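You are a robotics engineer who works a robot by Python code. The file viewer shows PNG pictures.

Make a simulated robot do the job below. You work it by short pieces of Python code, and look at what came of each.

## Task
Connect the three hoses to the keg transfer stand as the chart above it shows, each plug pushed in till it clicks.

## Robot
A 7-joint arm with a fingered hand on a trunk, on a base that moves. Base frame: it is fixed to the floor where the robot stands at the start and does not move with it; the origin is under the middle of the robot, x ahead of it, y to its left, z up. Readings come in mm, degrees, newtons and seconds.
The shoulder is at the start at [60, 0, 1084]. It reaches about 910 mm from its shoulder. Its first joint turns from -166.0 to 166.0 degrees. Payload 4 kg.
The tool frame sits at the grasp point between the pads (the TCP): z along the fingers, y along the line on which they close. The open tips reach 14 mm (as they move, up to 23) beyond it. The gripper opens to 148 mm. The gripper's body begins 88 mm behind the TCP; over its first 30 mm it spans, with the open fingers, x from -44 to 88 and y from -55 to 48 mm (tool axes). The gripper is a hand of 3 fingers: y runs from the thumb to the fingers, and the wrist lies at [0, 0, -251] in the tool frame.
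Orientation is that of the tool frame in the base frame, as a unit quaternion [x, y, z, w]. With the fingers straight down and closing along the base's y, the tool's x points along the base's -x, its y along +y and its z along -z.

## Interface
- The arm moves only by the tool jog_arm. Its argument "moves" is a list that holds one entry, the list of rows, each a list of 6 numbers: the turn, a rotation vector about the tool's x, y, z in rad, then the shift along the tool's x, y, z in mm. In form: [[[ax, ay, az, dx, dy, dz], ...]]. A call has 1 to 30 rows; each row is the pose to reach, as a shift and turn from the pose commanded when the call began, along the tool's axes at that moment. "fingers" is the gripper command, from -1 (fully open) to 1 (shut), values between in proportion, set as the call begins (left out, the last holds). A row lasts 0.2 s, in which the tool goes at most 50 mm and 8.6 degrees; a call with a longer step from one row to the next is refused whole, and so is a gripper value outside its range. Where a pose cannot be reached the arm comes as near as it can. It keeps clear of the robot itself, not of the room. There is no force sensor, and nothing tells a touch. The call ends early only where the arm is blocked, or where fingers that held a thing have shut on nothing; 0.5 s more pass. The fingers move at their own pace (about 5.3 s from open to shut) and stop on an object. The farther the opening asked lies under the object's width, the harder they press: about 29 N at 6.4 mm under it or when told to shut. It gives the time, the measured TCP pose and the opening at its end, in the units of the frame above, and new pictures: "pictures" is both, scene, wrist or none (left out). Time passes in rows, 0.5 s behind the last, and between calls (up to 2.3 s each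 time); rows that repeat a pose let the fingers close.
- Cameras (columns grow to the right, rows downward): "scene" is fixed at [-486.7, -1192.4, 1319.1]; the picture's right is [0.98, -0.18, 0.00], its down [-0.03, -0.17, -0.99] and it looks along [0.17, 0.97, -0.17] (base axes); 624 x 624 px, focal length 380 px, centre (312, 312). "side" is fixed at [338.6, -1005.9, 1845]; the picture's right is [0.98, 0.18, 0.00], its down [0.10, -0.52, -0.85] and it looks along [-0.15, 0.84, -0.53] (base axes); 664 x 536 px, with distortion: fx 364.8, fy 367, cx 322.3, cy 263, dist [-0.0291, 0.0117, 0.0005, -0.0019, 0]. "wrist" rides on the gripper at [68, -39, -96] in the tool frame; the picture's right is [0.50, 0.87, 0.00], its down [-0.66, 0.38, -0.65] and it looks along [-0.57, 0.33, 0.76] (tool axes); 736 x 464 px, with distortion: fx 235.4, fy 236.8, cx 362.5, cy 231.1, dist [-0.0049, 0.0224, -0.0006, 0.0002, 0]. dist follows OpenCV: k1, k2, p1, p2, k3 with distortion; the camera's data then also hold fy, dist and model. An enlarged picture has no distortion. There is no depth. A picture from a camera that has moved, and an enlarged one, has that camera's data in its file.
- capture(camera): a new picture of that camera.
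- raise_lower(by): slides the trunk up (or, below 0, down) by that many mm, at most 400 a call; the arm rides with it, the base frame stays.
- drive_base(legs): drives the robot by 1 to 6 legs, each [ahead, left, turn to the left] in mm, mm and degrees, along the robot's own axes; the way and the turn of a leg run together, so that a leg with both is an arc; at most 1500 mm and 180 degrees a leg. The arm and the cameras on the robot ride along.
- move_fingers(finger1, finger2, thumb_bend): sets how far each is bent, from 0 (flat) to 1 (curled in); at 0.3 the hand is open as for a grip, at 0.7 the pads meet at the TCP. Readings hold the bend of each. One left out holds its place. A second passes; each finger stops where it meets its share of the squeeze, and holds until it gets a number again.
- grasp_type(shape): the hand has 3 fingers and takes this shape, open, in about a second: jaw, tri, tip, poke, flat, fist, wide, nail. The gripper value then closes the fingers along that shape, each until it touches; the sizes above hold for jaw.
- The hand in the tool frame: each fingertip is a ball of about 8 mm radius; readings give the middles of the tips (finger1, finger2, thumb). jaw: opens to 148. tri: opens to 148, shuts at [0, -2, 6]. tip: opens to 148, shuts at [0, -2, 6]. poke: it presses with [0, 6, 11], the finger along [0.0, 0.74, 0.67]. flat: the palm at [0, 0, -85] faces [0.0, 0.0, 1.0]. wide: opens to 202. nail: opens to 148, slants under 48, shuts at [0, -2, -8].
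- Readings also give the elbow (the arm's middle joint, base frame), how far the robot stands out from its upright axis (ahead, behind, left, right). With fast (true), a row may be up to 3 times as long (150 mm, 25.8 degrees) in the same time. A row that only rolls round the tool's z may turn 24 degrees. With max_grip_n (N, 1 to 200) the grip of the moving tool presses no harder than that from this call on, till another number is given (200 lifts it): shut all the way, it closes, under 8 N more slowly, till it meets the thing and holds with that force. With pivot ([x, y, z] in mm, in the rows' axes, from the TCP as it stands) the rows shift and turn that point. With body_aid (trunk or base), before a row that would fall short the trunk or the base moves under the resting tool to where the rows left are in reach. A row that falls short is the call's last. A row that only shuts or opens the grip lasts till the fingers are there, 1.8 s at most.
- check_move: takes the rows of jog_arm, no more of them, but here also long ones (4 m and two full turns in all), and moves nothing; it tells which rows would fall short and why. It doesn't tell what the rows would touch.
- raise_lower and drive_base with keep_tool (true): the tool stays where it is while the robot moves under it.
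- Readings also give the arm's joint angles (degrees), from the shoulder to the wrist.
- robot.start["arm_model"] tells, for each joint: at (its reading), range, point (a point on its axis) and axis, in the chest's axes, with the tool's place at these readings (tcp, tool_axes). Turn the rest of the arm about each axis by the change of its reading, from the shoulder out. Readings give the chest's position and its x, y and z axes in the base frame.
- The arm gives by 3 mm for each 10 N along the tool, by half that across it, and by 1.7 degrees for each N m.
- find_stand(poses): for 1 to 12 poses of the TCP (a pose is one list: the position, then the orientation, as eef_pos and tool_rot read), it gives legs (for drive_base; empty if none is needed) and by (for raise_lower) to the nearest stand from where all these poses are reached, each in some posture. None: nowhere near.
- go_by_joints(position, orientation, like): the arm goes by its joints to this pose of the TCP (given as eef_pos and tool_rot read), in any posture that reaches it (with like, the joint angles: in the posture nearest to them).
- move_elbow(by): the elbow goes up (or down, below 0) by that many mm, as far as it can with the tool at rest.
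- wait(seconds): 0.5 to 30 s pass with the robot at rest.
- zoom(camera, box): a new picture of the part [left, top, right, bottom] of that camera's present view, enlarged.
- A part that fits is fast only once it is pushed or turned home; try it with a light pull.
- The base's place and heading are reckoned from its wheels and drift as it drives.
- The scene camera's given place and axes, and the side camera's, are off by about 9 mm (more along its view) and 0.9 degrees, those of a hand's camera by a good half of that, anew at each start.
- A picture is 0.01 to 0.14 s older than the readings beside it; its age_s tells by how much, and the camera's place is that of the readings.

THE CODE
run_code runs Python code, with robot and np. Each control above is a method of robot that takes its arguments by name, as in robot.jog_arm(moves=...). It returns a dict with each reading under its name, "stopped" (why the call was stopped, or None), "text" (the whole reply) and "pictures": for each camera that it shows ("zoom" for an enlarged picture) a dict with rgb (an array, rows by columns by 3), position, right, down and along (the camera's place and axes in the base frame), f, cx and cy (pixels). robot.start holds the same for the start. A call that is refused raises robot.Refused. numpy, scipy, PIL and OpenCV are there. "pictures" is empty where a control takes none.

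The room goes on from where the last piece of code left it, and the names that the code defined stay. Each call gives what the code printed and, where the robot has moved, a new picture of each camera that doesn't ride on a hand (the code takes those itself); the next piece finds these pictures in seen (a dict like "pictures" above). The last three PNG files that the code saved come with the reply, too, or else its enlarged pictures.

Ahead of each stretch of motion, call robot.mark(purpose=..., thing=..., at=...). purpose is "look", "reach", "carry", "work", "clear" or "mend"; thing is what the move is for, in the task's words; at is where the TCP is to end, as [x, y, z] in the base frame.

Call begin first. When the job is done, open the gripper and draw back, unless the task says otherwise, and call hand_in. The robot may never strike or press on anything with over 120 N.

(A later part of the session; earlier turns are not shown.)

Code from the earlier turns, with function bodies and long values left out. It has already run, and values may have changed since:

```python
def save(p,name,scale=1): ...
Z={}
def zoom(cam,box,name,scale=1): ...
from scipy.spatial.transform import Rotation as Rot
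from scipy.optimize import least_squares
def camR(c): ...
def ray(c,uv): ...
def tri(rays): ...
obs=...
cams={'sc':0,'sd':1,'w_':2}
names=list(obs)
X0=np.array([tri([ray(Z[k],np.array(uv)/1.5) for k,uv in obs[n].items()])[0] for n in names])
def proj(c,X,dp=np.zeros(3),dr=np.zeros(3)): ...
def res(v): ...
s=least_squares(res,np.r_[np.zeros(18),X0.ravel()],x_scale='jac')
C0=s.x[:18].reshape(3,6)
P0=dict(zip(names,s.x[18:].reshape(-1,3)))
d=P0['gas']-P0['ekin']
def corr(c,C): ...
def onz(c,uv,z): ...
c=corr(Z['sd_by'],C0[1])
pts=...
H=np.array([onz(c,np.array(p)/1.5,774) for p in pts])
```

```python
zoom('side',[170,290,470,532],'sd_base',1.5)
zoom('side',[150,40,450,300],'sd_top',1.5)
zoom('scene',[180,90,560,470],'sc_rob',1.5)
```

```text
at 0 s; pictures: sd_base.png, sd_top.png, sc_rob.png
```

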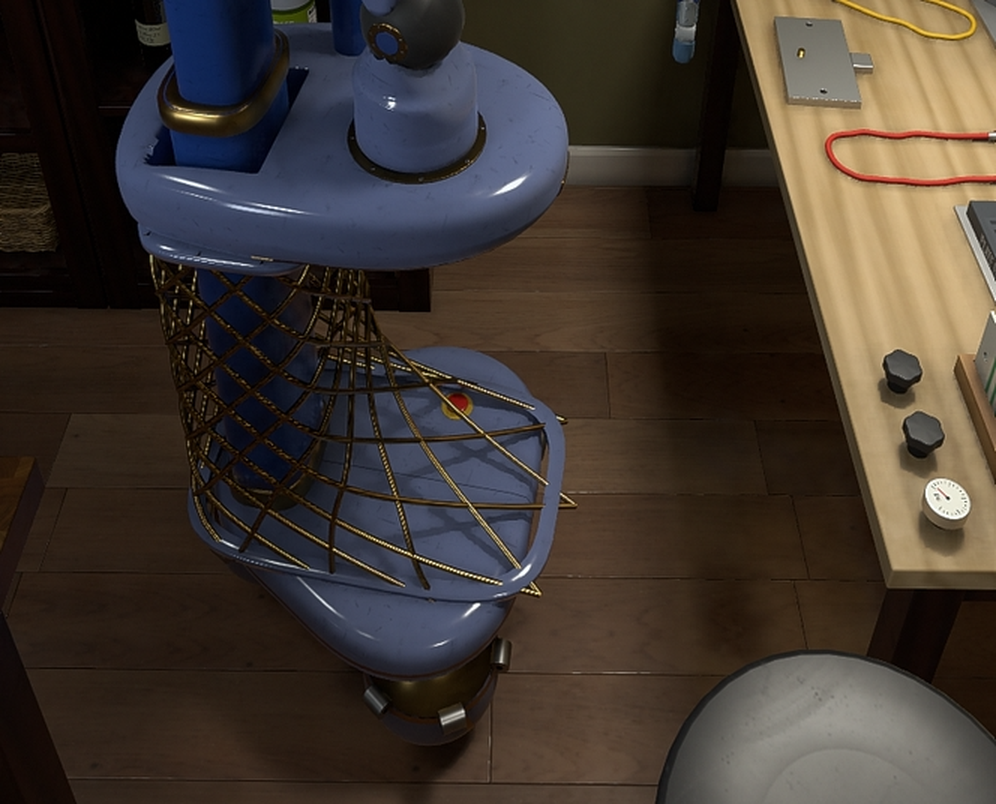

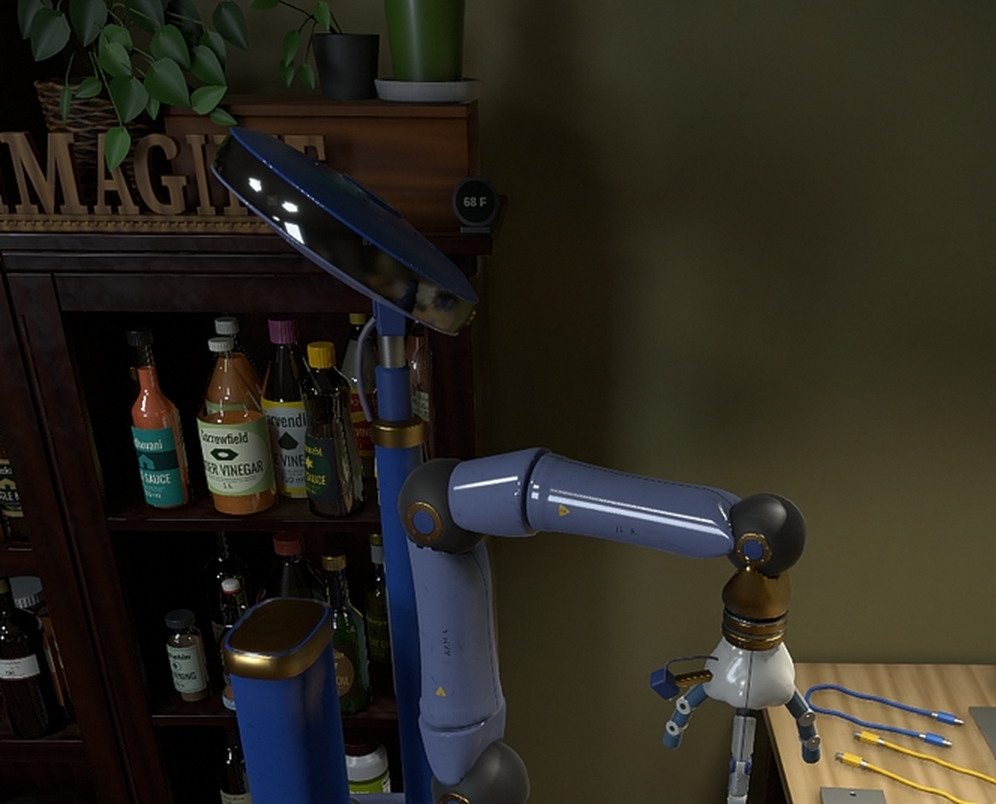

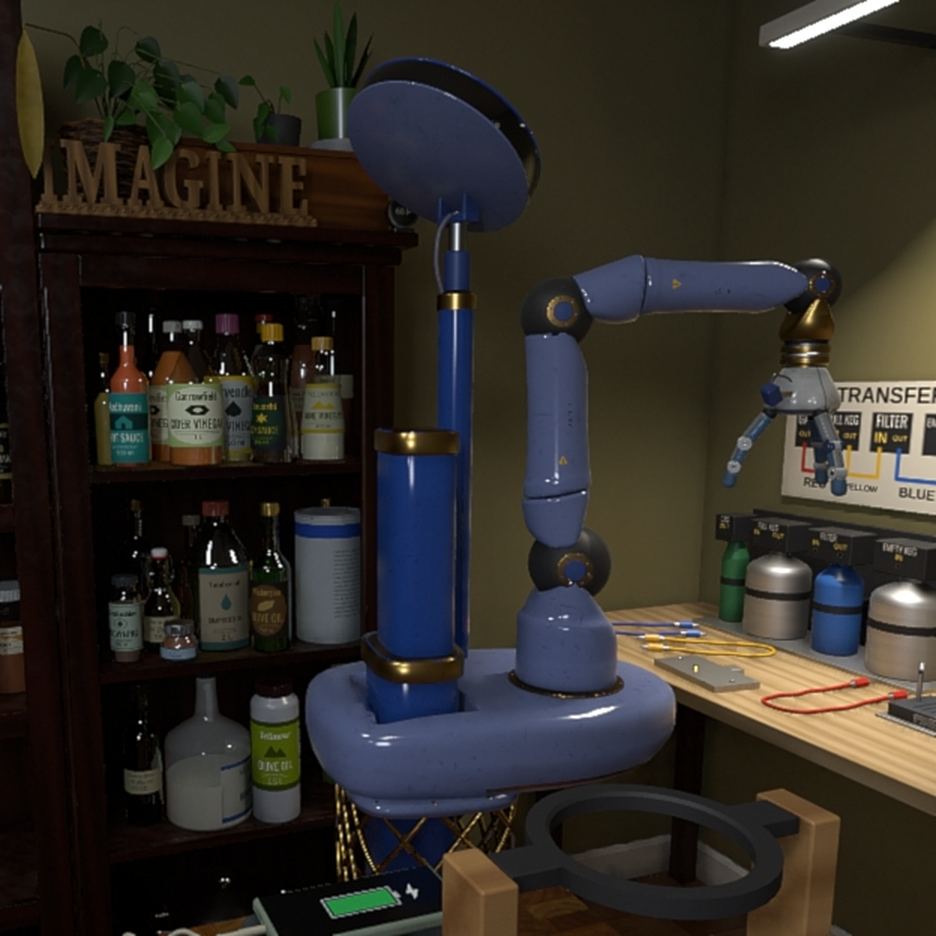

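```python
def ZC(k): return corr(Z[k],C0[cams[k[:2]]])
def T2(**kw): return tri([ray(ZC(k),np.array(v)/1.5) for k,v in kw.items()])
PH=np.radians(9.8);U=np.array([np.cos(PH),np.sin(PH),0]);V=np.array([-np.sin(PH),np.cos(PH),0]);W=np.array([0,0,1.]);UVW=np.array([U,V,W])
for n,kw in dict(therm=dict(sd_top=(475,202),sc_rob=(402,213)),corner=dict(sd_top=(494,234),sc_rob=(417,234)),ring=dict(sd_top=(398,432),sc_rob=(457,302)),head=dict(sd_top=(343,228),sc_rob=(445,145)),col=dict(sd_top=(280,628),sc_rob=(417,433)),shelf=dict(sd_top=(110,521),sc_rob=(92,470))).items():
    x,e=T2(**kw);print(n,x,UVW@x,np.round(e,1))
c=ZC('sd_base')
for n,p,z in [('shelf foot',(431,311),0),('platform front',(569,150),870),('platform back',(117,160),870),('wire',(577,503),300),('ring',(565,450),300),('leg',(705,211),0),('wall',(620,186),0),('stool',(800,650),650),('tablecorner',(890,570),770)]:
    x=onz(c,np.array(p)/1.5,z);print(n,x,UVW@x)
for n in P0: print(n,UVW@P0[n])
for n,kw in dict(f1j2=dict(sc_hand=(245,606),sd_hand=(320,385)),f1j3=dict(sc_hand=(197,711),sd_hand=(289,450)),f1tip=dict(sc_hand=(177,772),sd_hand=(286,485)),ttip=dict(sc_hand=(667,810),sd_hand=(470,720)),f2tip=dict(sc_hand=(590,762),sd_hand=(694,527)),tbase=dict(sc_hand=(585,470),sd_hand=(504,395)),tj2=dict(sc_hand=(641,622),sd_hand=(489,558)),tj3=dict(sc_hand=(663,737),sd_hand=(477,660))).items():
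    x,e=T2(**kw);print(n,(x-robot.start['eef_pos'])*[-1,1,-1],np.round(e,1))
```

```text
therm [ -47.3   494.   1634.32] [  37.47  494.85 1634.32] [1.1 1.1]
corner [ -21.59  486.61 1598.12] [  61.55  483.19 1598.12] [1.2 1.2]
ring [ -54.6   146.59 1448.42] [ -28.85  153.75 1448.42] [0.7 0.7]
head [ -85.72  120.75 1658.39] [ -63.92  133.58 1658.39] [2.6 2.6]
col [-154.13    0.79 1269.33] [-151.75   27.02 1269.33] [0.8 0.8]
shelf [-594.61  399.08 1195.29] [-518.    494.47 1195.29] [1.7 1.7]
shelf foot [-59.82 510.41  -0.  ] [ 27.93 513.15  -0.  ]
platform front [233.26  60.48 870.  ] [240.15  19.89 870.  ]
platform back [-285.31  -54.63  870.  ] [-290.44   -5.27  870.  ]
wire [276.24 -18.28 300.  ] [269.1  -65.03 300.  ]
ring [249.29  58.79 300.  ] [255.65  15.5  300.  ]
leg [449.97 872.49  -0.  ] [591.9  783.17  -0.  ]
wall [266.16 913.01  -0.  ] [417.68 854.38  -0.  ]
stool [ 519.02 -350.68  650.  ] [ 451.76 -433.91  650.  ]
tablecorner [ 584.17 -329.52  770.  ] [ 519.56 -424.14  770.  ]
gas [918.4  617.03 992.56]
fkin [918.46 518.1  992.55]
fkout [918.91 459.14 992.56]
fin [918.35 359.71 992.54]
fout [918.31 300.23 992.56]
ekin [918.4  171.3  992.48]
b1tip [859.16 610.82 778.48]
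b1tail [811.11 638.08 778.4 ]
b2tip [820.04 543.12 777.93]
b2tail [770.9  569.9  778.17]
y1tip [656.72 576.14 778.21]
y1tail [703.03 545.14 778.48]
y2tip [612.95 510.3  778.12]
y2tail [659.37 479.63 778.22]
r1tip [861.36 155.56 778.3 ]
r1tail [805.32 154.68 778.57]
r2tip [860.97  76.62 777.97]
r2tail [804.79  75.9  778.55]
h1 [617.   391.93 783.09]
h2 [604.24 238.   782.9 ]
pc1 [569.05 411.5  782.8 ]
pc2 [668.07 404.09 782.31]
pc3 [652.14 218.44 781.69]
base1 [884.68 662.9  779.87]
base2 [884.46  83.57 778.91]
rod [779.35   0.85 866.41]
fb1 [ 919.95  275.69 1033.11]
eb1 [ 921.04  119.06 1031.81]
f1j2 [ 59.82  24.81 -51.58] [0.1 0.1]
f1j3 [ 69.26  30.98 -19.7 ] [0. 0.]
f1tip [69.93 37.81 -0.45] [0.1 0.1]
ttip [ -1.19 -84.23   0.55] [0.3 0.3]
f2tip [-72.93  39.65   0.  ] [0.4 0.4]
tbase [ -1.99 -37.73 -93.3 ] [0.7 0.7]
tj2 [ -1.92 -66.68 -50.91] [0.2 0.2]
tj3 [ -1.56 -79.44 -19.69] [0. 0.]
at 0 s; pictures: none, as the robot has not moved
```

```python
AM=robot.start['arm_model'];q0=np.array(AM['at']);RNG=np.array(AM['range'])
def fk(q):
    R=np.eye(3);t=np.zeros(3);pts=[]
    for i in range(7):
        a=np.array(AM['axis'][i]);a/=np.linalg.norm(a);p=np.array(AM['point'][i])
        pts.append(R@p+t)
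        Ri=Rot.from_rotvec(a*np.radians(q[i]-q0[i])).as_matrix()
        t=t+R@(p-Ri@p);R=R@Ri
    return R@np.array(AM['tcp'])+t,R@np.array(AM['tool_axes']).T,np.array(pts)
def Rz(d): return Rot.from_euler('z',d,degrees=True).as_matrix()
FT=np.array([-np.sqrt(3)/2,.5,0]);ZT=np.array([0,0,1.]);LT=np.cross(-ZT,FT)   # forward (finger2), left in tool frame
G=np.array([FT,LT,-ZT]).T  # grip axes in tool
def handR(head,pitch,roll=0):
    return Rz(head)@Rot.from_euler('x',roll,degrees=True).as_matrix()@Rot.from_euler('y',-pitch,degrees=True).as_matrix()@G.T
print(LT,handR(0,25)@ZT)
GP=-9.5*FT+11*ZT
def ik(p,R,base,q7,zc=1083.5):
    Rb=Rz(base[2]);pl=Rb.T@(p-np.array([base[0],base[1],zc]));Rl=Rb.T@R
    def r(q):
        t,Rr,_=fk(q);return np.r_[t-pl,Rot.from_matrix(Rl.T@Rr).as_rotvec()*300,q[2]*0.05]
    s=least_squares(r,[-np.degrees(np.arctan2(pl[1],pl[0]-60)),45,0,70,0,50,q7]);return s.x,np.abs(s.fun[:6]).max()
def poses(pitch):
    o={}
    for k in 'y1 y2 b1 b2 r1 r2'.split():
        d=P0[k+'tip']-P0[k+'tail'];h=np.degrees(np.arctan2(d[1],d[0]));g=P0[k+'tail']+d*22/56
        R=handR(h,pitch);o[k]=(g-R@GP,R)
    for k in names[:6]:
        R=handR(9.8,pitch);o[k]=(P0[k]-19*U-R@GP,R)
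    return o
for st in [(230,100,0),(260,270,60),(270,290,75)]:
    b=UVW.T@np.array([st[0],st[1],0]);base=(b[0],b[1],st[2]+9.8);print(st,base)
    for k,(p,R) in poses(28).items():
        q,e=ik(p,R,base,-150 if k[0]=='y' else -60);print(' ',k,q.round(0),round(e,1))
```

```text
[ 0.5   0.87 -0.  ] [ 0.42  0.   -0.91]
(230, 100, 0) (np.float64(209.62286673459946), np.float64(137.6889746565365), 9.8)
  y1 [ -39.   73.    0.   48.   28.   71. -180.] 0.0
  y2 [ -36.   59.    0.   78.   31.   58. -191.] 0.0
  b1 [-53.  90.   0.  13. -29.  69.  29.] 33.6
  b2 [-52.  81.   0.  32. -30.  66.  33.] 0.0
  r1 [ -7.  45.  -0. 112.  34.  -5. -88.] 0.0
  r2 [  3.  45.   0. 112. -22.  -5. -42.] 0.0
  gas [-46.  73.   0.  13. -21.  69. -12.] 31.1
  fkin [-40.  69.   0.  16. -18.  73. -18.] 0.0
  fkout [-36.  52.   0.  50. -19.  56. -16.] 0.0
  fin [-28.  40.  -0.  72. -18.  44. -22.] 0.0
  fout [-22.  36.  -0.  80. -16.  39. -28.] 0.0
  ekin [ -8.  30.   0.  89.  -7.  33. -47.] 0.0
(260, 270, 60) (np.float64(210.24948883087865), np.float64(310.3146023737108), 69.8)
  y1 [  41.   54.   -0.   88.   26.   58. -205.] 0.0
  y2 [  47.   48.    0.  104.   26.   51. -214.] 0.0
  b1 [ 21.  61.   0.  73. -40.  43.  39.] 0.0
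  b2 [ 24.  52.  -0.  95. -53.  32.  50.] 0.0
  r1 [  82.   48.    0.  105.   82.   11. -162.] 0.0
  r2 [  90.   51.   -0.   96.   61.   16. -148.] 0.0
  gas [ 29.  44.  -0.  66. -19.  48. -19.] 0.0
  fkin [ 38.  36.   0.  80. -16.  39. -28.] 0.0
  fkout [ 45.  32.   0.  86. -12.  35. -36.] 0.0
  fin [ 56.  30.  -0.  90.  -4.  32. -53.] 0.0
  fout [ 63.  29.  -0.  91.   2.  32. -64.] 0.0
  ekin [ 77.  33.   0.  85.  13.  36. -86.] 0.0
(270, 290, 75) (np.float64(216.69937783239286), np.float64(331.7248553350409), 84.8)
  y1 [  59.   54.    0.   90.   25.   58. -207.] 0.0
  y2 [  65.   48.    0.  104.   24.   52. -216.] 0.0
  b1 [ 38.  59.   0.  77. -42.  40.  39.] 0.0
  b2 [ 42.  50.  -0.  98. -56.  30.  51.] 0.0
  r1 [ 100.   49.    0.  101. -109.  -12.   26.] 0.0
  r2 [ 108.   53.   -0.   92.   54.   19. -143.] 0.0
  gas [ 47.  42.  -0.  69. -18.  45. -22.] 0.0
  fkin [ 56.  35.  -0.  82. -14.  38. -32.] 0.0
  fkout [ 62.  32.   0.  86. -10.  35. -40.] 0.0
  fin [ 74.  30.   0.  90.  -1.  32. -58.] 0.0
  fout [ 80.  30.   0.  89.   5.  33. -69.] 0.0
  ekin [ 94.  35.  -0.  81.  15.  38. -89.] 0.0
at 0 s; pictures: none, as the robot has not moved
```

```python
tgt=UVW.T@np.array([268,255,0]);print(tgt)
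robot.mark(purpose='reach',thing='yellow hose',at=list(np.round(tgt+Rz(69.8)@np.array([348,-70,1199.]))))
r=robot.drive_base(legs=[[215,70,70]]);print(r['text'])
```

```text
[220.69 296.9    0.  ]
clock: 3.3
eef_pos: [316.9, 468.0, 1199.9]
tool_rot: [-0.564, 0.826, 0.0, -0.001]
opening: 147.7
shape: jaw
bend: [0.3, 0.3, 0.3]
fingertips: [[71.2, 41.1, 6.3], [-71.5, 40.8, 6.5], [0.2, -81.7, 5.4]]
joint angles: [16.5, -10.8, 2.4, 102.0, 0.4, 88.8, -104.2]
elbow: [129.6, 203.5, 1418.4]
trunk travel left (down, up): [-519.0, 71.0]
robot x, y, heading: [125.5, 169.2, 68.8]
stands out: [432.0, 342.0, 338.0, 298.0]
chest position: [125.1, 170.2, 1083.5]
chest axes: [[0.3627, 0.9319, -0.0005], [-0.9319, 0.3627, -0.0001], [0.0001, 0.0005, 1.0]]
at 3 s; pictures: scene, side
```

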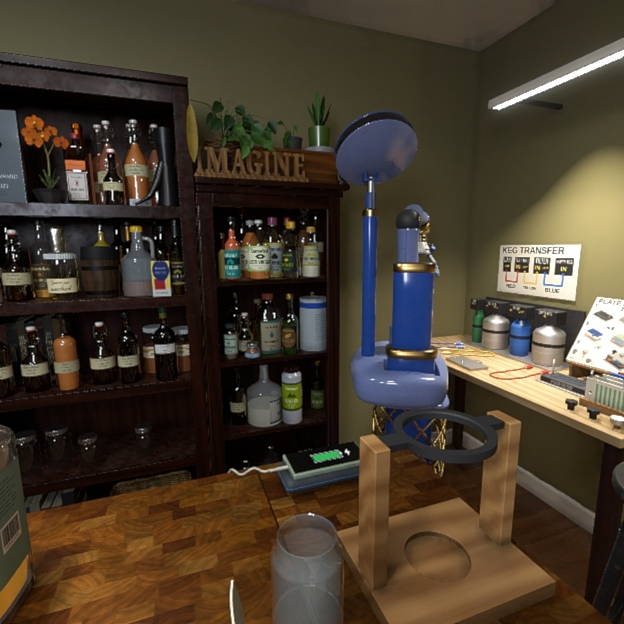

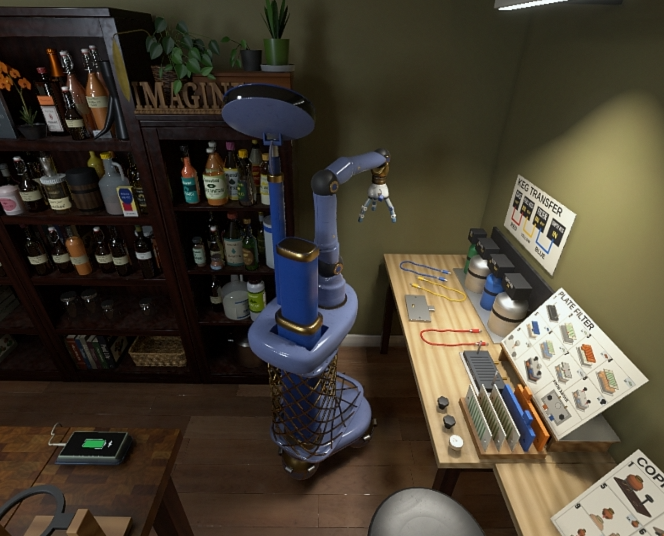

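```python
bx,by,bh=r['robot x, y, heading']
d=Rz(bh).T@(tgt-np.array([bx,by,0]));print(d)
r=robot.drive_base(legs=[[float(d[0]),float(d[1]),0]]);print(r['text'])
w=robot.capture(camera='wrist')['pictures']['wrist']; save(w,'w1.png',1.5)
zoom('side',[230,130,560,480],'sd_1',1.5)
```

```text
[153.47 -42.57   0.  ]
clock: 5.2
eef_pos: [411.3, 593.3, 1199.9]
tool_rot: [-0.565, 0.825, 0.001, 0.0]
opening: 147.7
shape: jaw
bend: [0.3, 0.3, 0.3]
fingertips: [[71.2, 41.1, 6.3], [-71.5, 40.8, 6.5], [0.2, -81.7, 5.4]]
joint angles: [16.5, -10.8, 2.4, 102.0, 0.4, 88.8, -104.2]
elbow: [223.3, 329.6, 1422.0]
trunk travel left (down, up): [-519.0, 71.0]
robot x, y, heading: [219.1, 295.8, 68.8]
stands out: [431.0, 337.0, 338.0, 311.0]
chest position: [220.2, 294.8, 1081.7]
chest axes: [[0.362, 0.9322, -0.0002], [-0.9322, 0.362, -0.0001], [0.0, 0.0002, 1.0]]
at 5 s; pictures: scene, side, w1.png, sd_1.png
```

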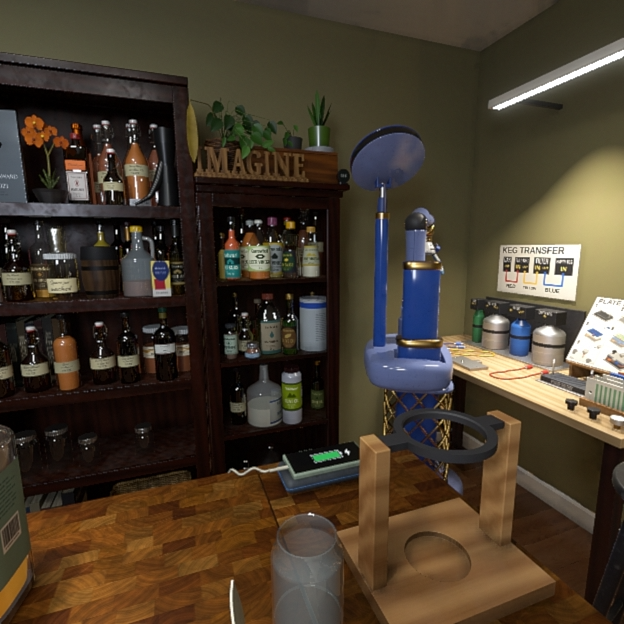

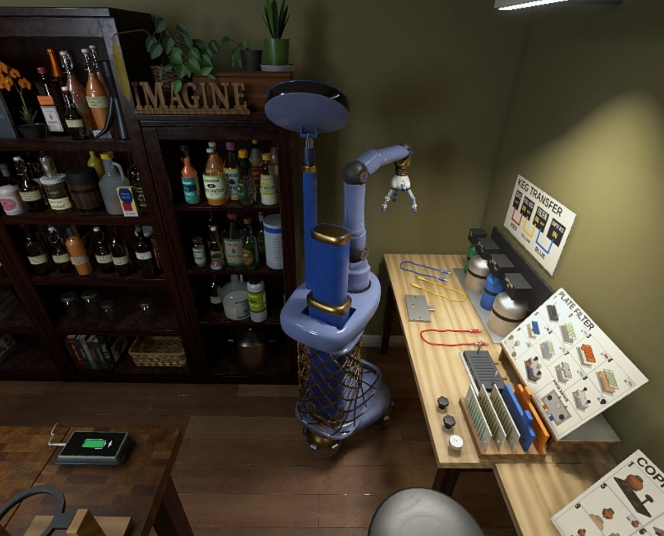

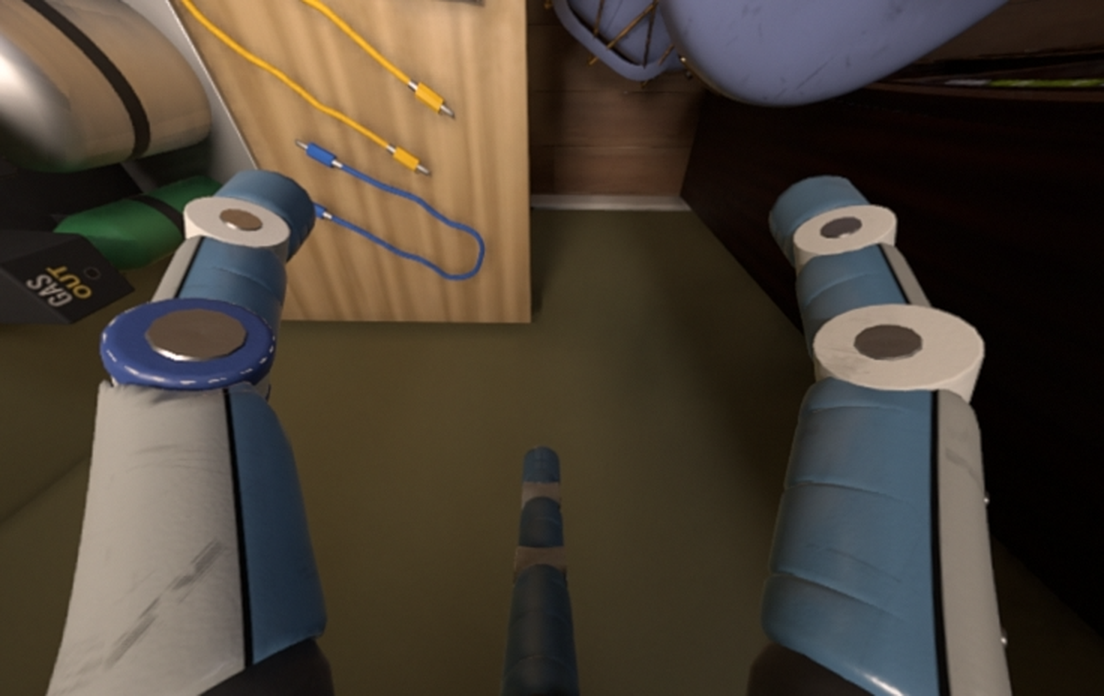

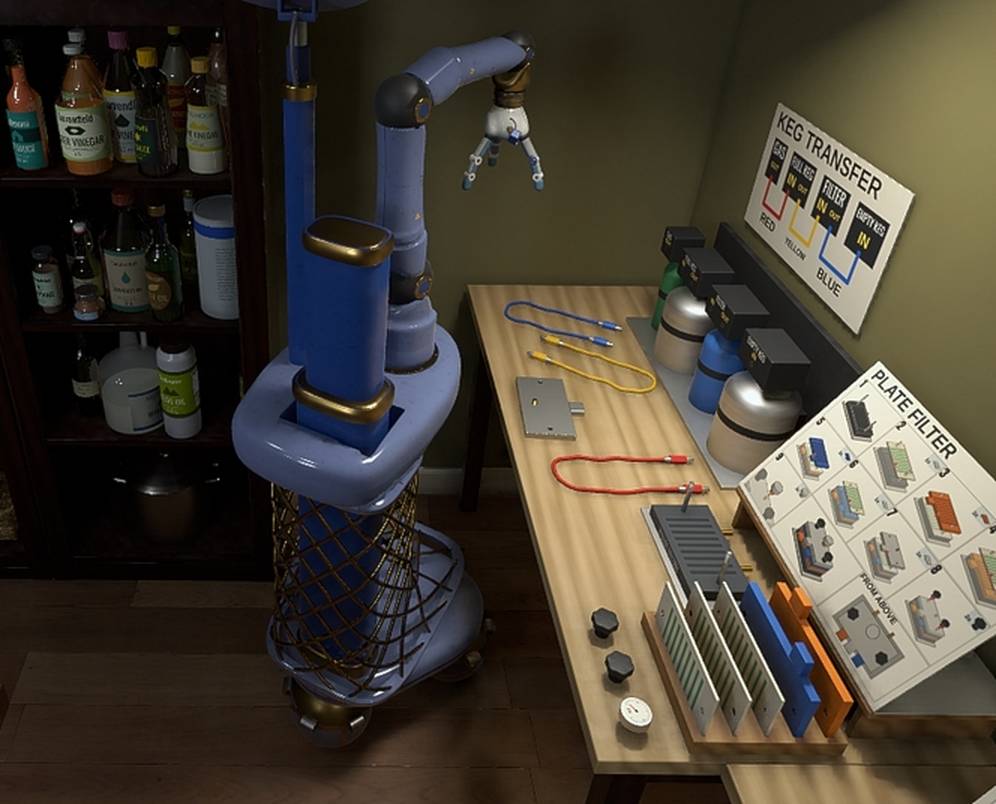

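```python
RD={}
last=r
def wz(box,name,scale=1.5,cam='wrist'):
    z=zoom(cam,box,name,scale);RD[name]={k:v for k,v in last.items() if k not in('pictures','text')};return z
wz([180,35,370,155],'w1_pl');wz([0,125,190,245],'w1_gas');wz([345,150,455,240],'sd1_hand',cam='side')
print({k:v for k,v in Z['w1_pl'].items() if k!='rgb'})
c=Z['w1_pl'];Rt=Rot.from_quat(r['tool_rot']).as_matrix();print(Rt.T@(c['position']-r['eef_pos']));print((Rt.T@camR(c)*1000))
c=Z['w_by'];Rt=Rot.from_quat(robot.start['tool_rot']).as_matrix();print(Rt.T@(c['position']-robot.start['eef_pos']));print((Rt.T@camR(c)*1000))
```

```text
{'position': array([ 422.3,  515.8, 1294.8]), 'right': array([-0.99, -0.15, -0.  ]), 'down': array([-0.12,  0.75,  0.65]), 'along': array([-0.1 ,  0.65, -0.76]), 'f': 916.2, 'cx': 705.9, 'cy': 752.4, 'age_s': 0.023}
[ 68.18 -38.11 -95.04]
[[ 499.25 -656.17 -565.85]
 [ 866.46  378.95  325.04]
 [   1.15 -652.56  757.74]]
[ 67.6  -38.49 -97.12]
[[ 499.18 -656.49 -565.54]
 [ 866.49  376.12  328.22]
 [  -2.76 -653.87  756.6 ]]
at 5 s; pictures: w1_pl.png, w1_gas.png, sd1_hand.png
```

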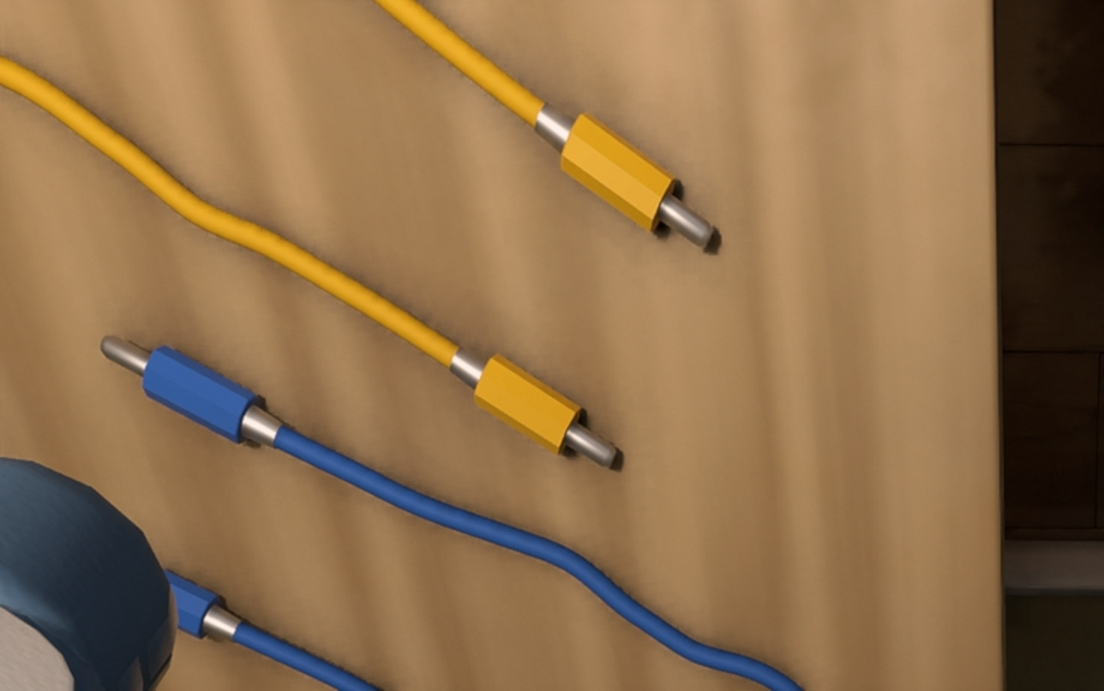

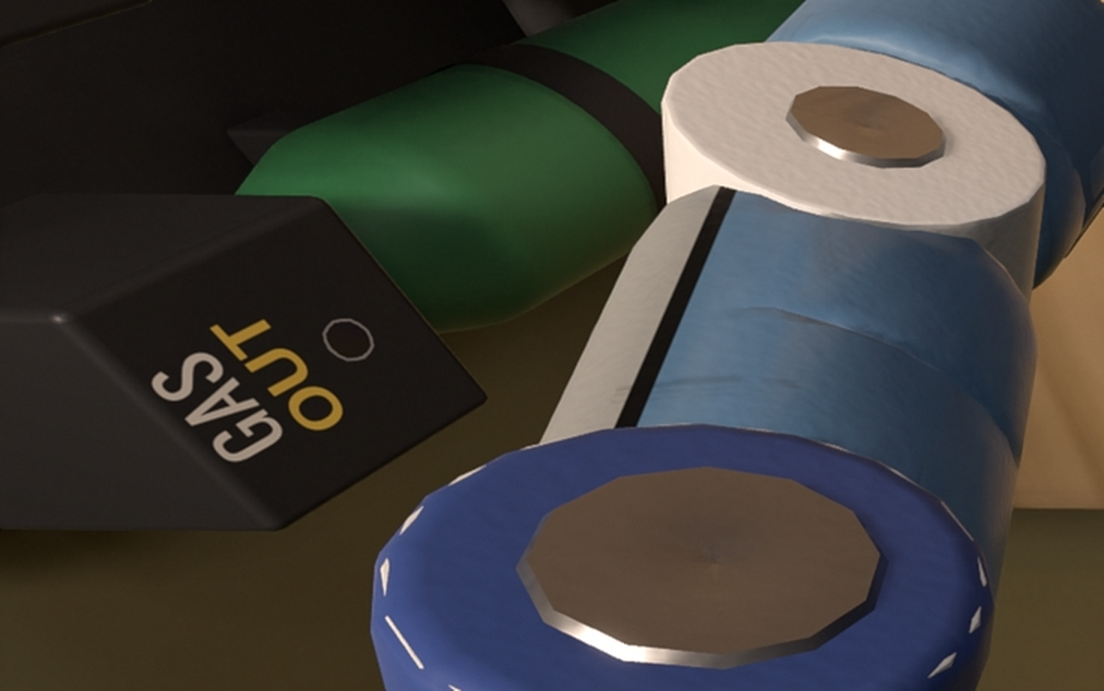

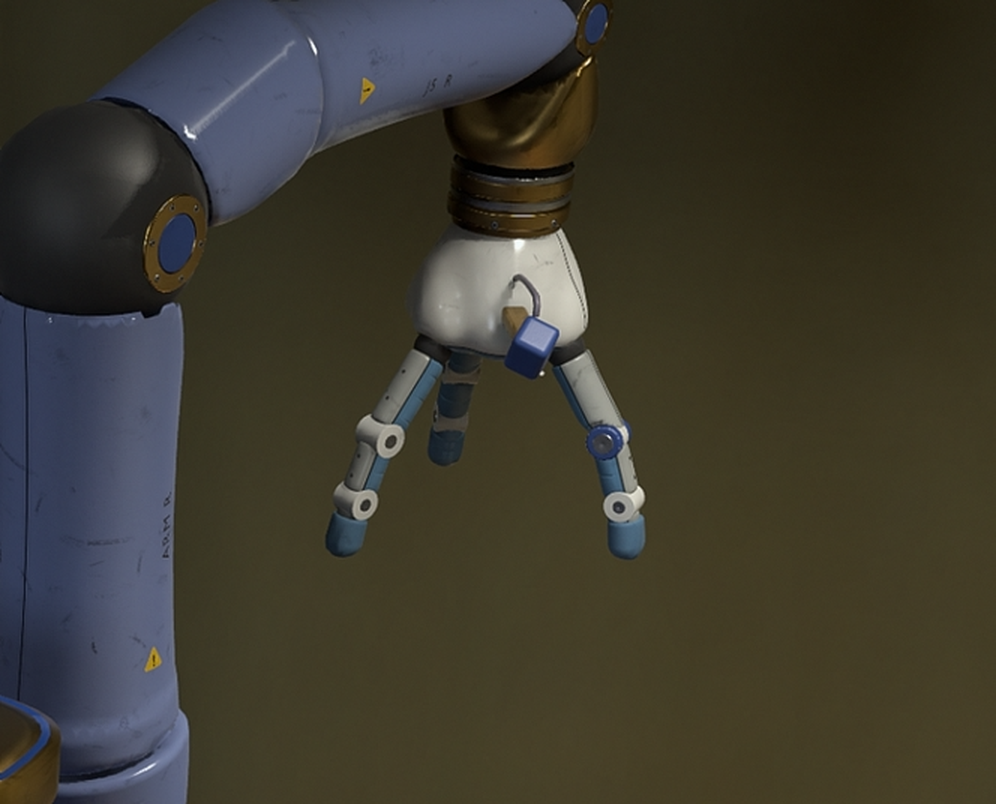

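```python
robot.mark(purpose='reach',thing='yellow hose plug',at=[float(x) for x in np.round((P0['y2tip']+P0['y2tail'])/2)])
r=robot.grasp_type(shape='wide');print({k:r[k] for k in('clock','opening','shape','bend','fingertips','stopped')})
r=robot.move_fingers(finger1=0.58,thumb_bend=0.58);print(r['text']);last=r
wz([365,160,445,225],'sd2_hand',cam='side')
w=robot.capture(camera='wrist')['pictures']['wrist']; save(w,'w2.png',1.5)
```

```text
{'clock': 6.1, 'opening': 202.1, 'shape': 'wide', 'bend': [0.05, 0.05, 0.0], 'fingertips': [[95.1, 55.1, -11.2], [-95.2, 55.5, -10.9], [-0.2, -109.1, -13.2]], 'stopped': None}
clock: 7.4
eef_pos: [410.5, 592.6, 1200.5]
tool_rot: [-0.565, 0.825, 0.001, 0.0]
opening: 77.0
shape: fingers
bend: [0.48, 0.05, 0.32]
fingertips: [[40.3, 22.9, 12.9], [-95.2, 54.9, -12.0], [1.0, -58.6, 12.0]]
joint angles: [16.5, -10.8, 2.4, 102.0, 0.4, 88.8, -104.2]
elbow: [223.3, 329.6, 1422.0]
trunk travel left (down, up): [-519.0, 71.0]
robot x, y, heading: [218.9, 295.5, 68.8]
stands out: [457.0, 337.0, 338.0, 311.0]
chest position: [219.9, 294.3, 1081.7]
chest axes: [[0.362, 0.9322, 0.0], [-0.9322, 0.362, -0.0001], [-0.0001, 0.0, 1.0]]
at 7 s; pictures: scene, side, sd2_hand.png, w2.png
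```

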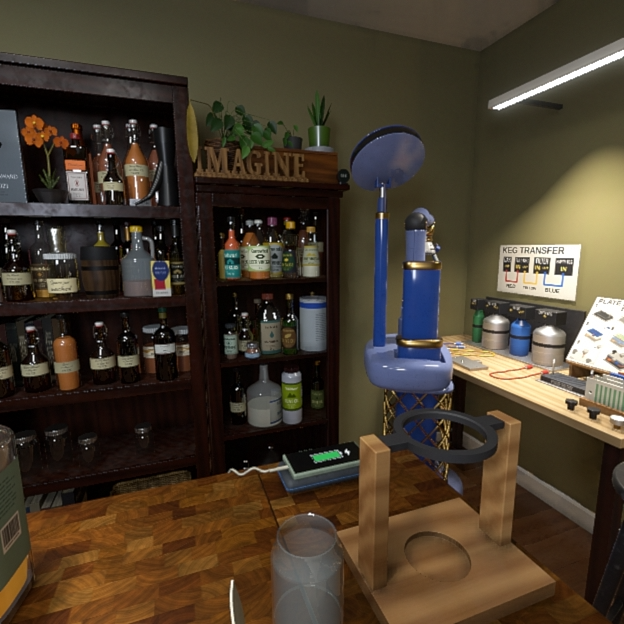

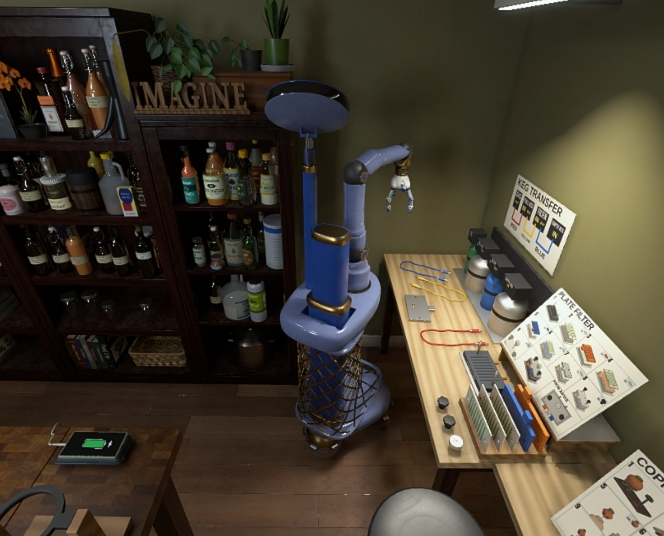

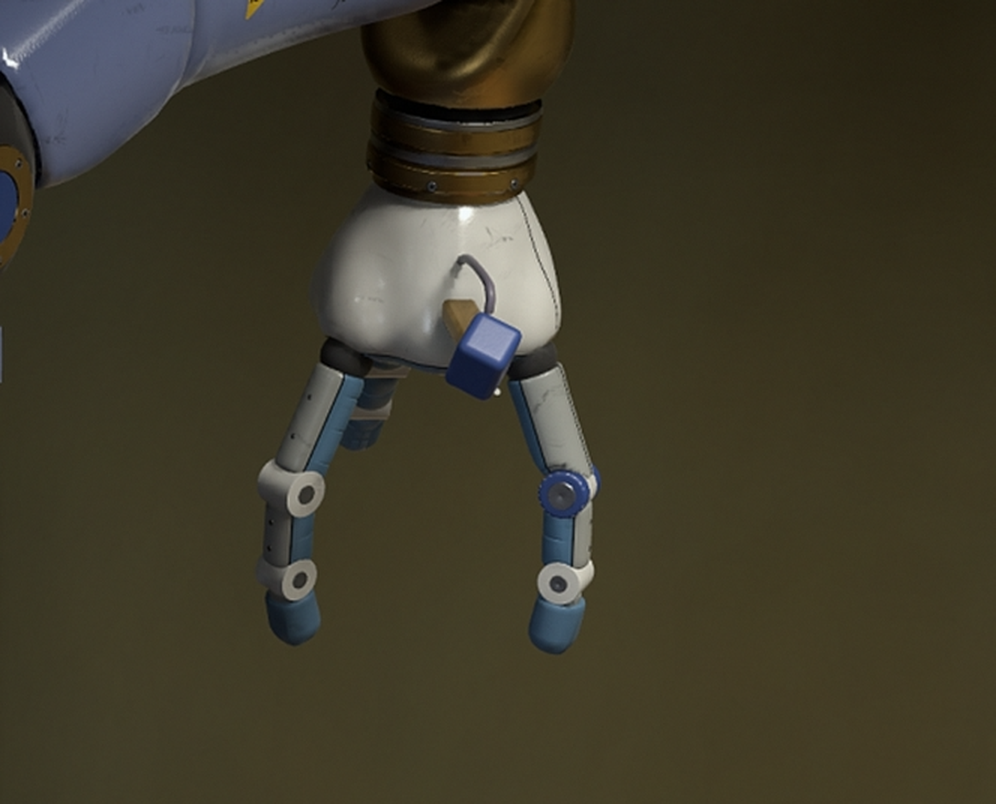

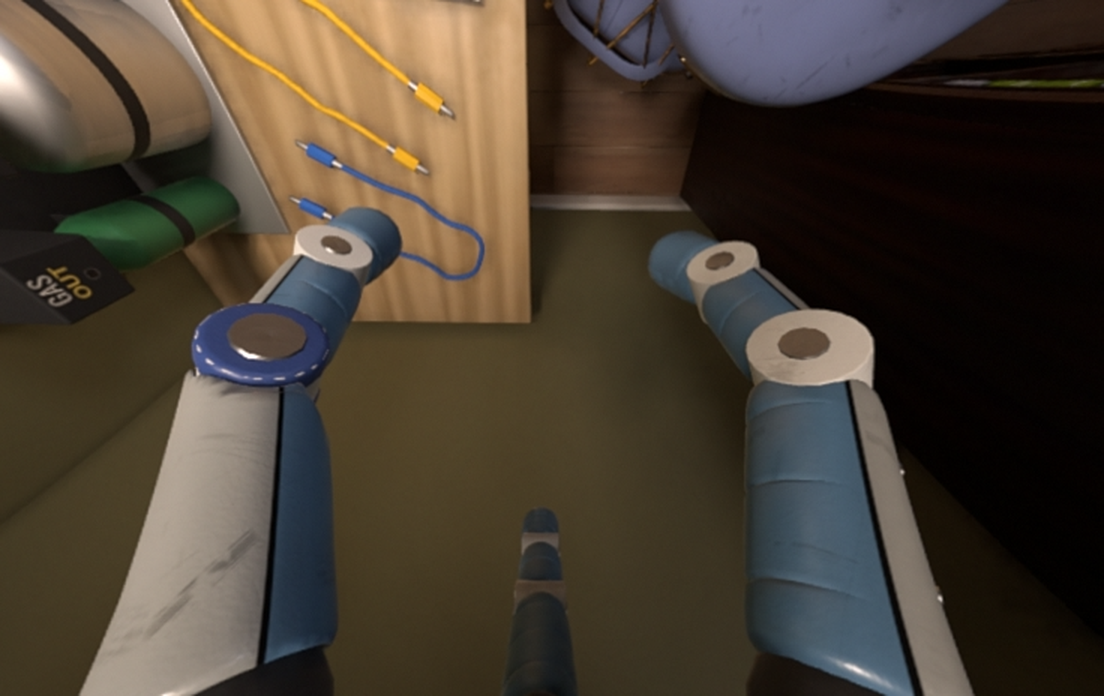

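```python
BASE=(219.8,294.9,68.78)
q=np.array(last['joint angles']);t,Rr,_=fk(q0)
CMD={'p':Rz(BASE[2])@t+np.array([BASE[0],BASE[1],1083.]),'R':Rz(BASE[2])@np.diag([-1.,1,-1])}
print(CMD['p'],last['eef_pos'])
def rows_for(ps):
    return [[float(x) for x in np.r_[Rot.from_matrix(CMD['R'].T@R).as_rotvec(),CMD['R'].T@(p-CMD['p'])]] for p,R in ps]
def ik2(p,R,base,qi,q3,zc=1083.):
    Rb=Rz(base[2]);pl=Rb.T@(p-np.array([base[0],base[1],zc]));Rl=Rb.T@R
    def r(q):
        t,Rr,_=fk(q);return np.r_[t-pl,Rot.from_matrix(Rl.T@Rr).as_rotvec()*300,(q[2]-q3)*0.05]
    s=least_squares(r,qi);return s.x,np.abs(s.fun[:6]).max()
for k in('y1','y2'):
    p,R=poses(24)[k];qi=[41,54,0,88,26,58,-205]
    for q3 in(0,20,40,60,80):
        qi,e=ik2(p,R,BASE,qi,q3);el=Rz(BASE[2])@fk(qi)[2][3]+[BASE[0],BASE[1],1083];print(k,qi.round(0),round(e,1),UVW@el)
p,R=poses(24)['y1']
ps=[(CMD['p']+(p-CMD['p'])*s,handR(98.78+(156-98.78)*s,24*s)) for s in np.linspace(0,1,13)[1:]]
print(robot.check_move(moves=[rows_for(ps)]))
p,R=poses(24)['y2']
ps=[(CMD['p']+(p-CMD['p'])*s,handR(98.78+(156-98.78)*s,24*s)) for s in np.linspace(0,1,13)[1:]]
print(robot.check_move(moves=[rows_for(ps)])['text'])
```

```text
[ 411.19  594.43 1199.7 ] [410.5, 592.6, 1200.5]
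y1 [  36.   52.    0.   92.   25.   53. -202.] 0.0 [ 563.18  417.04 1260.84]
y1 [  50.   54.   20.   92.    5.   50. -187.] 0.0 [ 585.25  362.34 1252.49]
y1 [  63.   61.   40.   92.  -18.   51. -170.] 0.0 [ 605.53  305.67 1224.32]
y1 [  74.   72.   60.   92.  -43.   59. -153.] 0.0 [ 621.22  250.96 1167.66]
y1 [  80.   90.   80.   92.  -66.   75. -141.] 0.0 [ 624.35  215.48 1077.61]
y2 [  42.   46.   -0.  107.   26.   46. -211.] 0.0 [ 551.56  384.19 1292.71]
y2 [  57.   48.   20.  107.    6.   42. -194.] 0.0 [ 569.14  324.4  1284.71]
y2 [  72.   54.   40.  107.  -19.   44. -173.] 0.0 [ 585.29  259.65 1256.26]
y2 [  85.   68.   60.  107.  -46.   54. -153.] 0.0 [ 597.46  191.11 1192.47]
y2 [  93.   90.   80.  107.  -69.   75. -139.] 0.0 [ 595.48  143.48 1076.62]
{'stopped': None, 'text': 'every row is in reach\nfingertips at the last pose, as now bent (base frame): [[575.0, 623.0, 772.0], [489.0, 705.0, 848.0], [617.0, 704.0, 770.0]]', 'every row is in reach': '', 'fingertips at the last pose, as now bent (base frame)': [[575.0, 623.0, 772.0], [489.0, 705.0, 848.0], [617.0, 704.0, 770.0]], 'pictures': {}}
every row is in reach
fingertips at the last pose, as now bent (base frame): [[543.0, 551.0, 772.0], [457.0, 633.0, 848.0], [585.0, 632.0, 769.0]]
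at 7 s; pictures: scene, side
```

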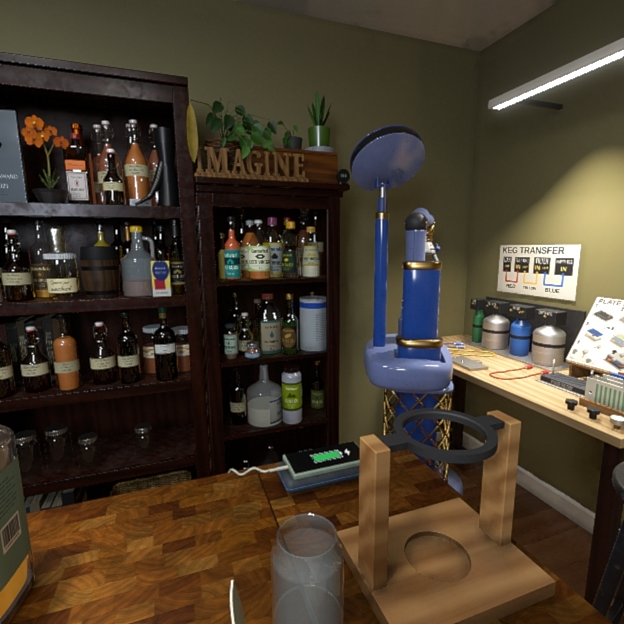

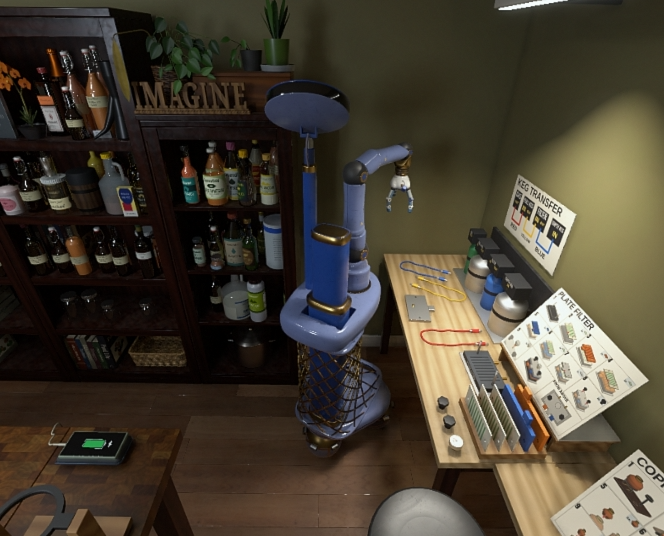

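```python
from scipy.interpolate import PchipInterpolator,BSpline
LOG=[]
ST={'g':CMD['p']+CMD['R']@GP,'h':98.78,'t':0.,'r':0.}
def st2pose(s):
    R=handR(s[3],s[4],s[5]);return s[:3]-R@GP,R
def cur(): return np.r_[ST['g'],ST['h'],ST['t'],ST['r']]
def plan(wps,v=42,w=7.8,ease=True):
    Wp=np.array([cur()]+[np.r_[x[0],x[1],x[2],x[3] if len(x)>3 else 0] for x in wps],float);n=len(Wp);k=min(2,n-1)
    kn=np.r_[[0]*k,np.linspace(0,1,n-k+1),[1]*k];S=BSpline(kn,Wp,k)(np.linspace(0,1,301))
    PS=[st2pose(s) for s in S]
    c=np.r_[0,np.cumsum([max(np.linalg.norm(b[0]-a[0])/v,np.degrees(Rot.from_matrix(a[1].T@b[1]).magnitude())/w,1e-9) for a,b in zip(PS,PS[1:])])]
    N=1
    while True:
        sp=np.ones(N)
        if ease and N>=3:
            sp[0]=sp[-1]=.45
            if N>=6: sp[1]=sp[-2]=.8
        if sp.sum()>=c[-1]-1e-6: break
        N+=1
    cs=np.cumsum(sp)/sp.sum()*c[-1]
    return np.array([[np.interp(x,c,S[:,j]) for j in range(6)] for x in cs])
def show(r):
    Rm=Rot.from_quat(r['tool_rot']).as_matrix();e=np.array(r['eef_pos'])-CMD['p']
    print('t',r['clock'],'stopped',r['stopped'],'err uvw',UVW@e,'rot err',UVW@np.degrees(Rot.from_matrix(Rm@CMD['R'].T).as_rotvec()),'q',r['joint angles'],'chest',r['chest position'])
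    print('  bend',r['bend'],'open',r['opening'],'tips(F,L,up)',(np.array(r['fingertips'])@G).round(1).tolist(),'g uvw',UVW@ST['g'])
def run(S,check=True,**kw):
    global last
    for i in range(0,len(S),30):
        Sx=S[i:i+30];rows=rows_for([st2pose(s) for s in Sx])
        if check:
            t=robot.check_move(moves=[rows])['text']
            if not t.startswith('every row'): print(t);raise RuntimeError('reach')
        r=robot.jog_arm(moves=[rows],**kw);last=r
        CMD['p'],CMD['R']=st2pose(Sx[-1]);ST.update(g=Sx[-1][:3].copy(),h=Sx[-1][3],t=Sx[-1][4],r=Sx[-1][5])
        LOG.append((dict(CMD),{k:v for k,v in r.items() if k!='pictures'}));show(r)
        if r['stopped']: print(r['text']);raise RuntimeError('stopped')
    return r
def go(wps,purpose=None,thing=None,v=42,w=7.8,ease=True,**kw):
    S=plan(wps,v,w,ease)
    if purpose: robot.mark(purpose=purpose,thing=thing,at=[float(x) for x in st2pose(S[-1])[0].round()])
    return run(S,**kw)
def wz(box,name,scale=1.5,cam='wrist'):
    z=zoom(cam,[int(round(b)) for b in box],name,scale);RD[name]={k:v for k,v in last.items() if k not in('pictures','text')};RD[name]['cmd']=dict(CMD);return z
for k in('w1_pl','w1_gas','sd1_hand'): RD[k]['cmd']=dict(CMD)
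g=P0['y1tail']+(P0['y1tip']-P0['y1tail'])*23/56
go([(g+[0,0,150],150,22),(g+[0,0,55],156,24)],'reach','yellow hose plug')
w=robot.capture(camera='wrist')['pictures']['wrist']; save(w,'w.png',1.5)
wz([270,100,460,290],'w3_pl');wz([385,240,465,305],'sd3',cam='side')
```

```text
t 10.2 stopped None err uvw [-1.78 -0.68  0.02] rot err [ 0.06  0.15 -0.12] q [62.4, 52.5, 38.9, 93.0, -11.1, 55.2, -172.5] chest [220.1, 294.3, 1081.4]
  bend [0.56, 0.04, 0.57] open 41.6 tips(F,L,up) [[-16.0, 27.6, -6.0], [109.9, -0.1, 12.0], [-16.0, -27.7, -6.0]] g uvw [684.01 557.87 833.37]
at 10 s; pictures: scene, side, w.png, w3_pl.png, sd3.png
```

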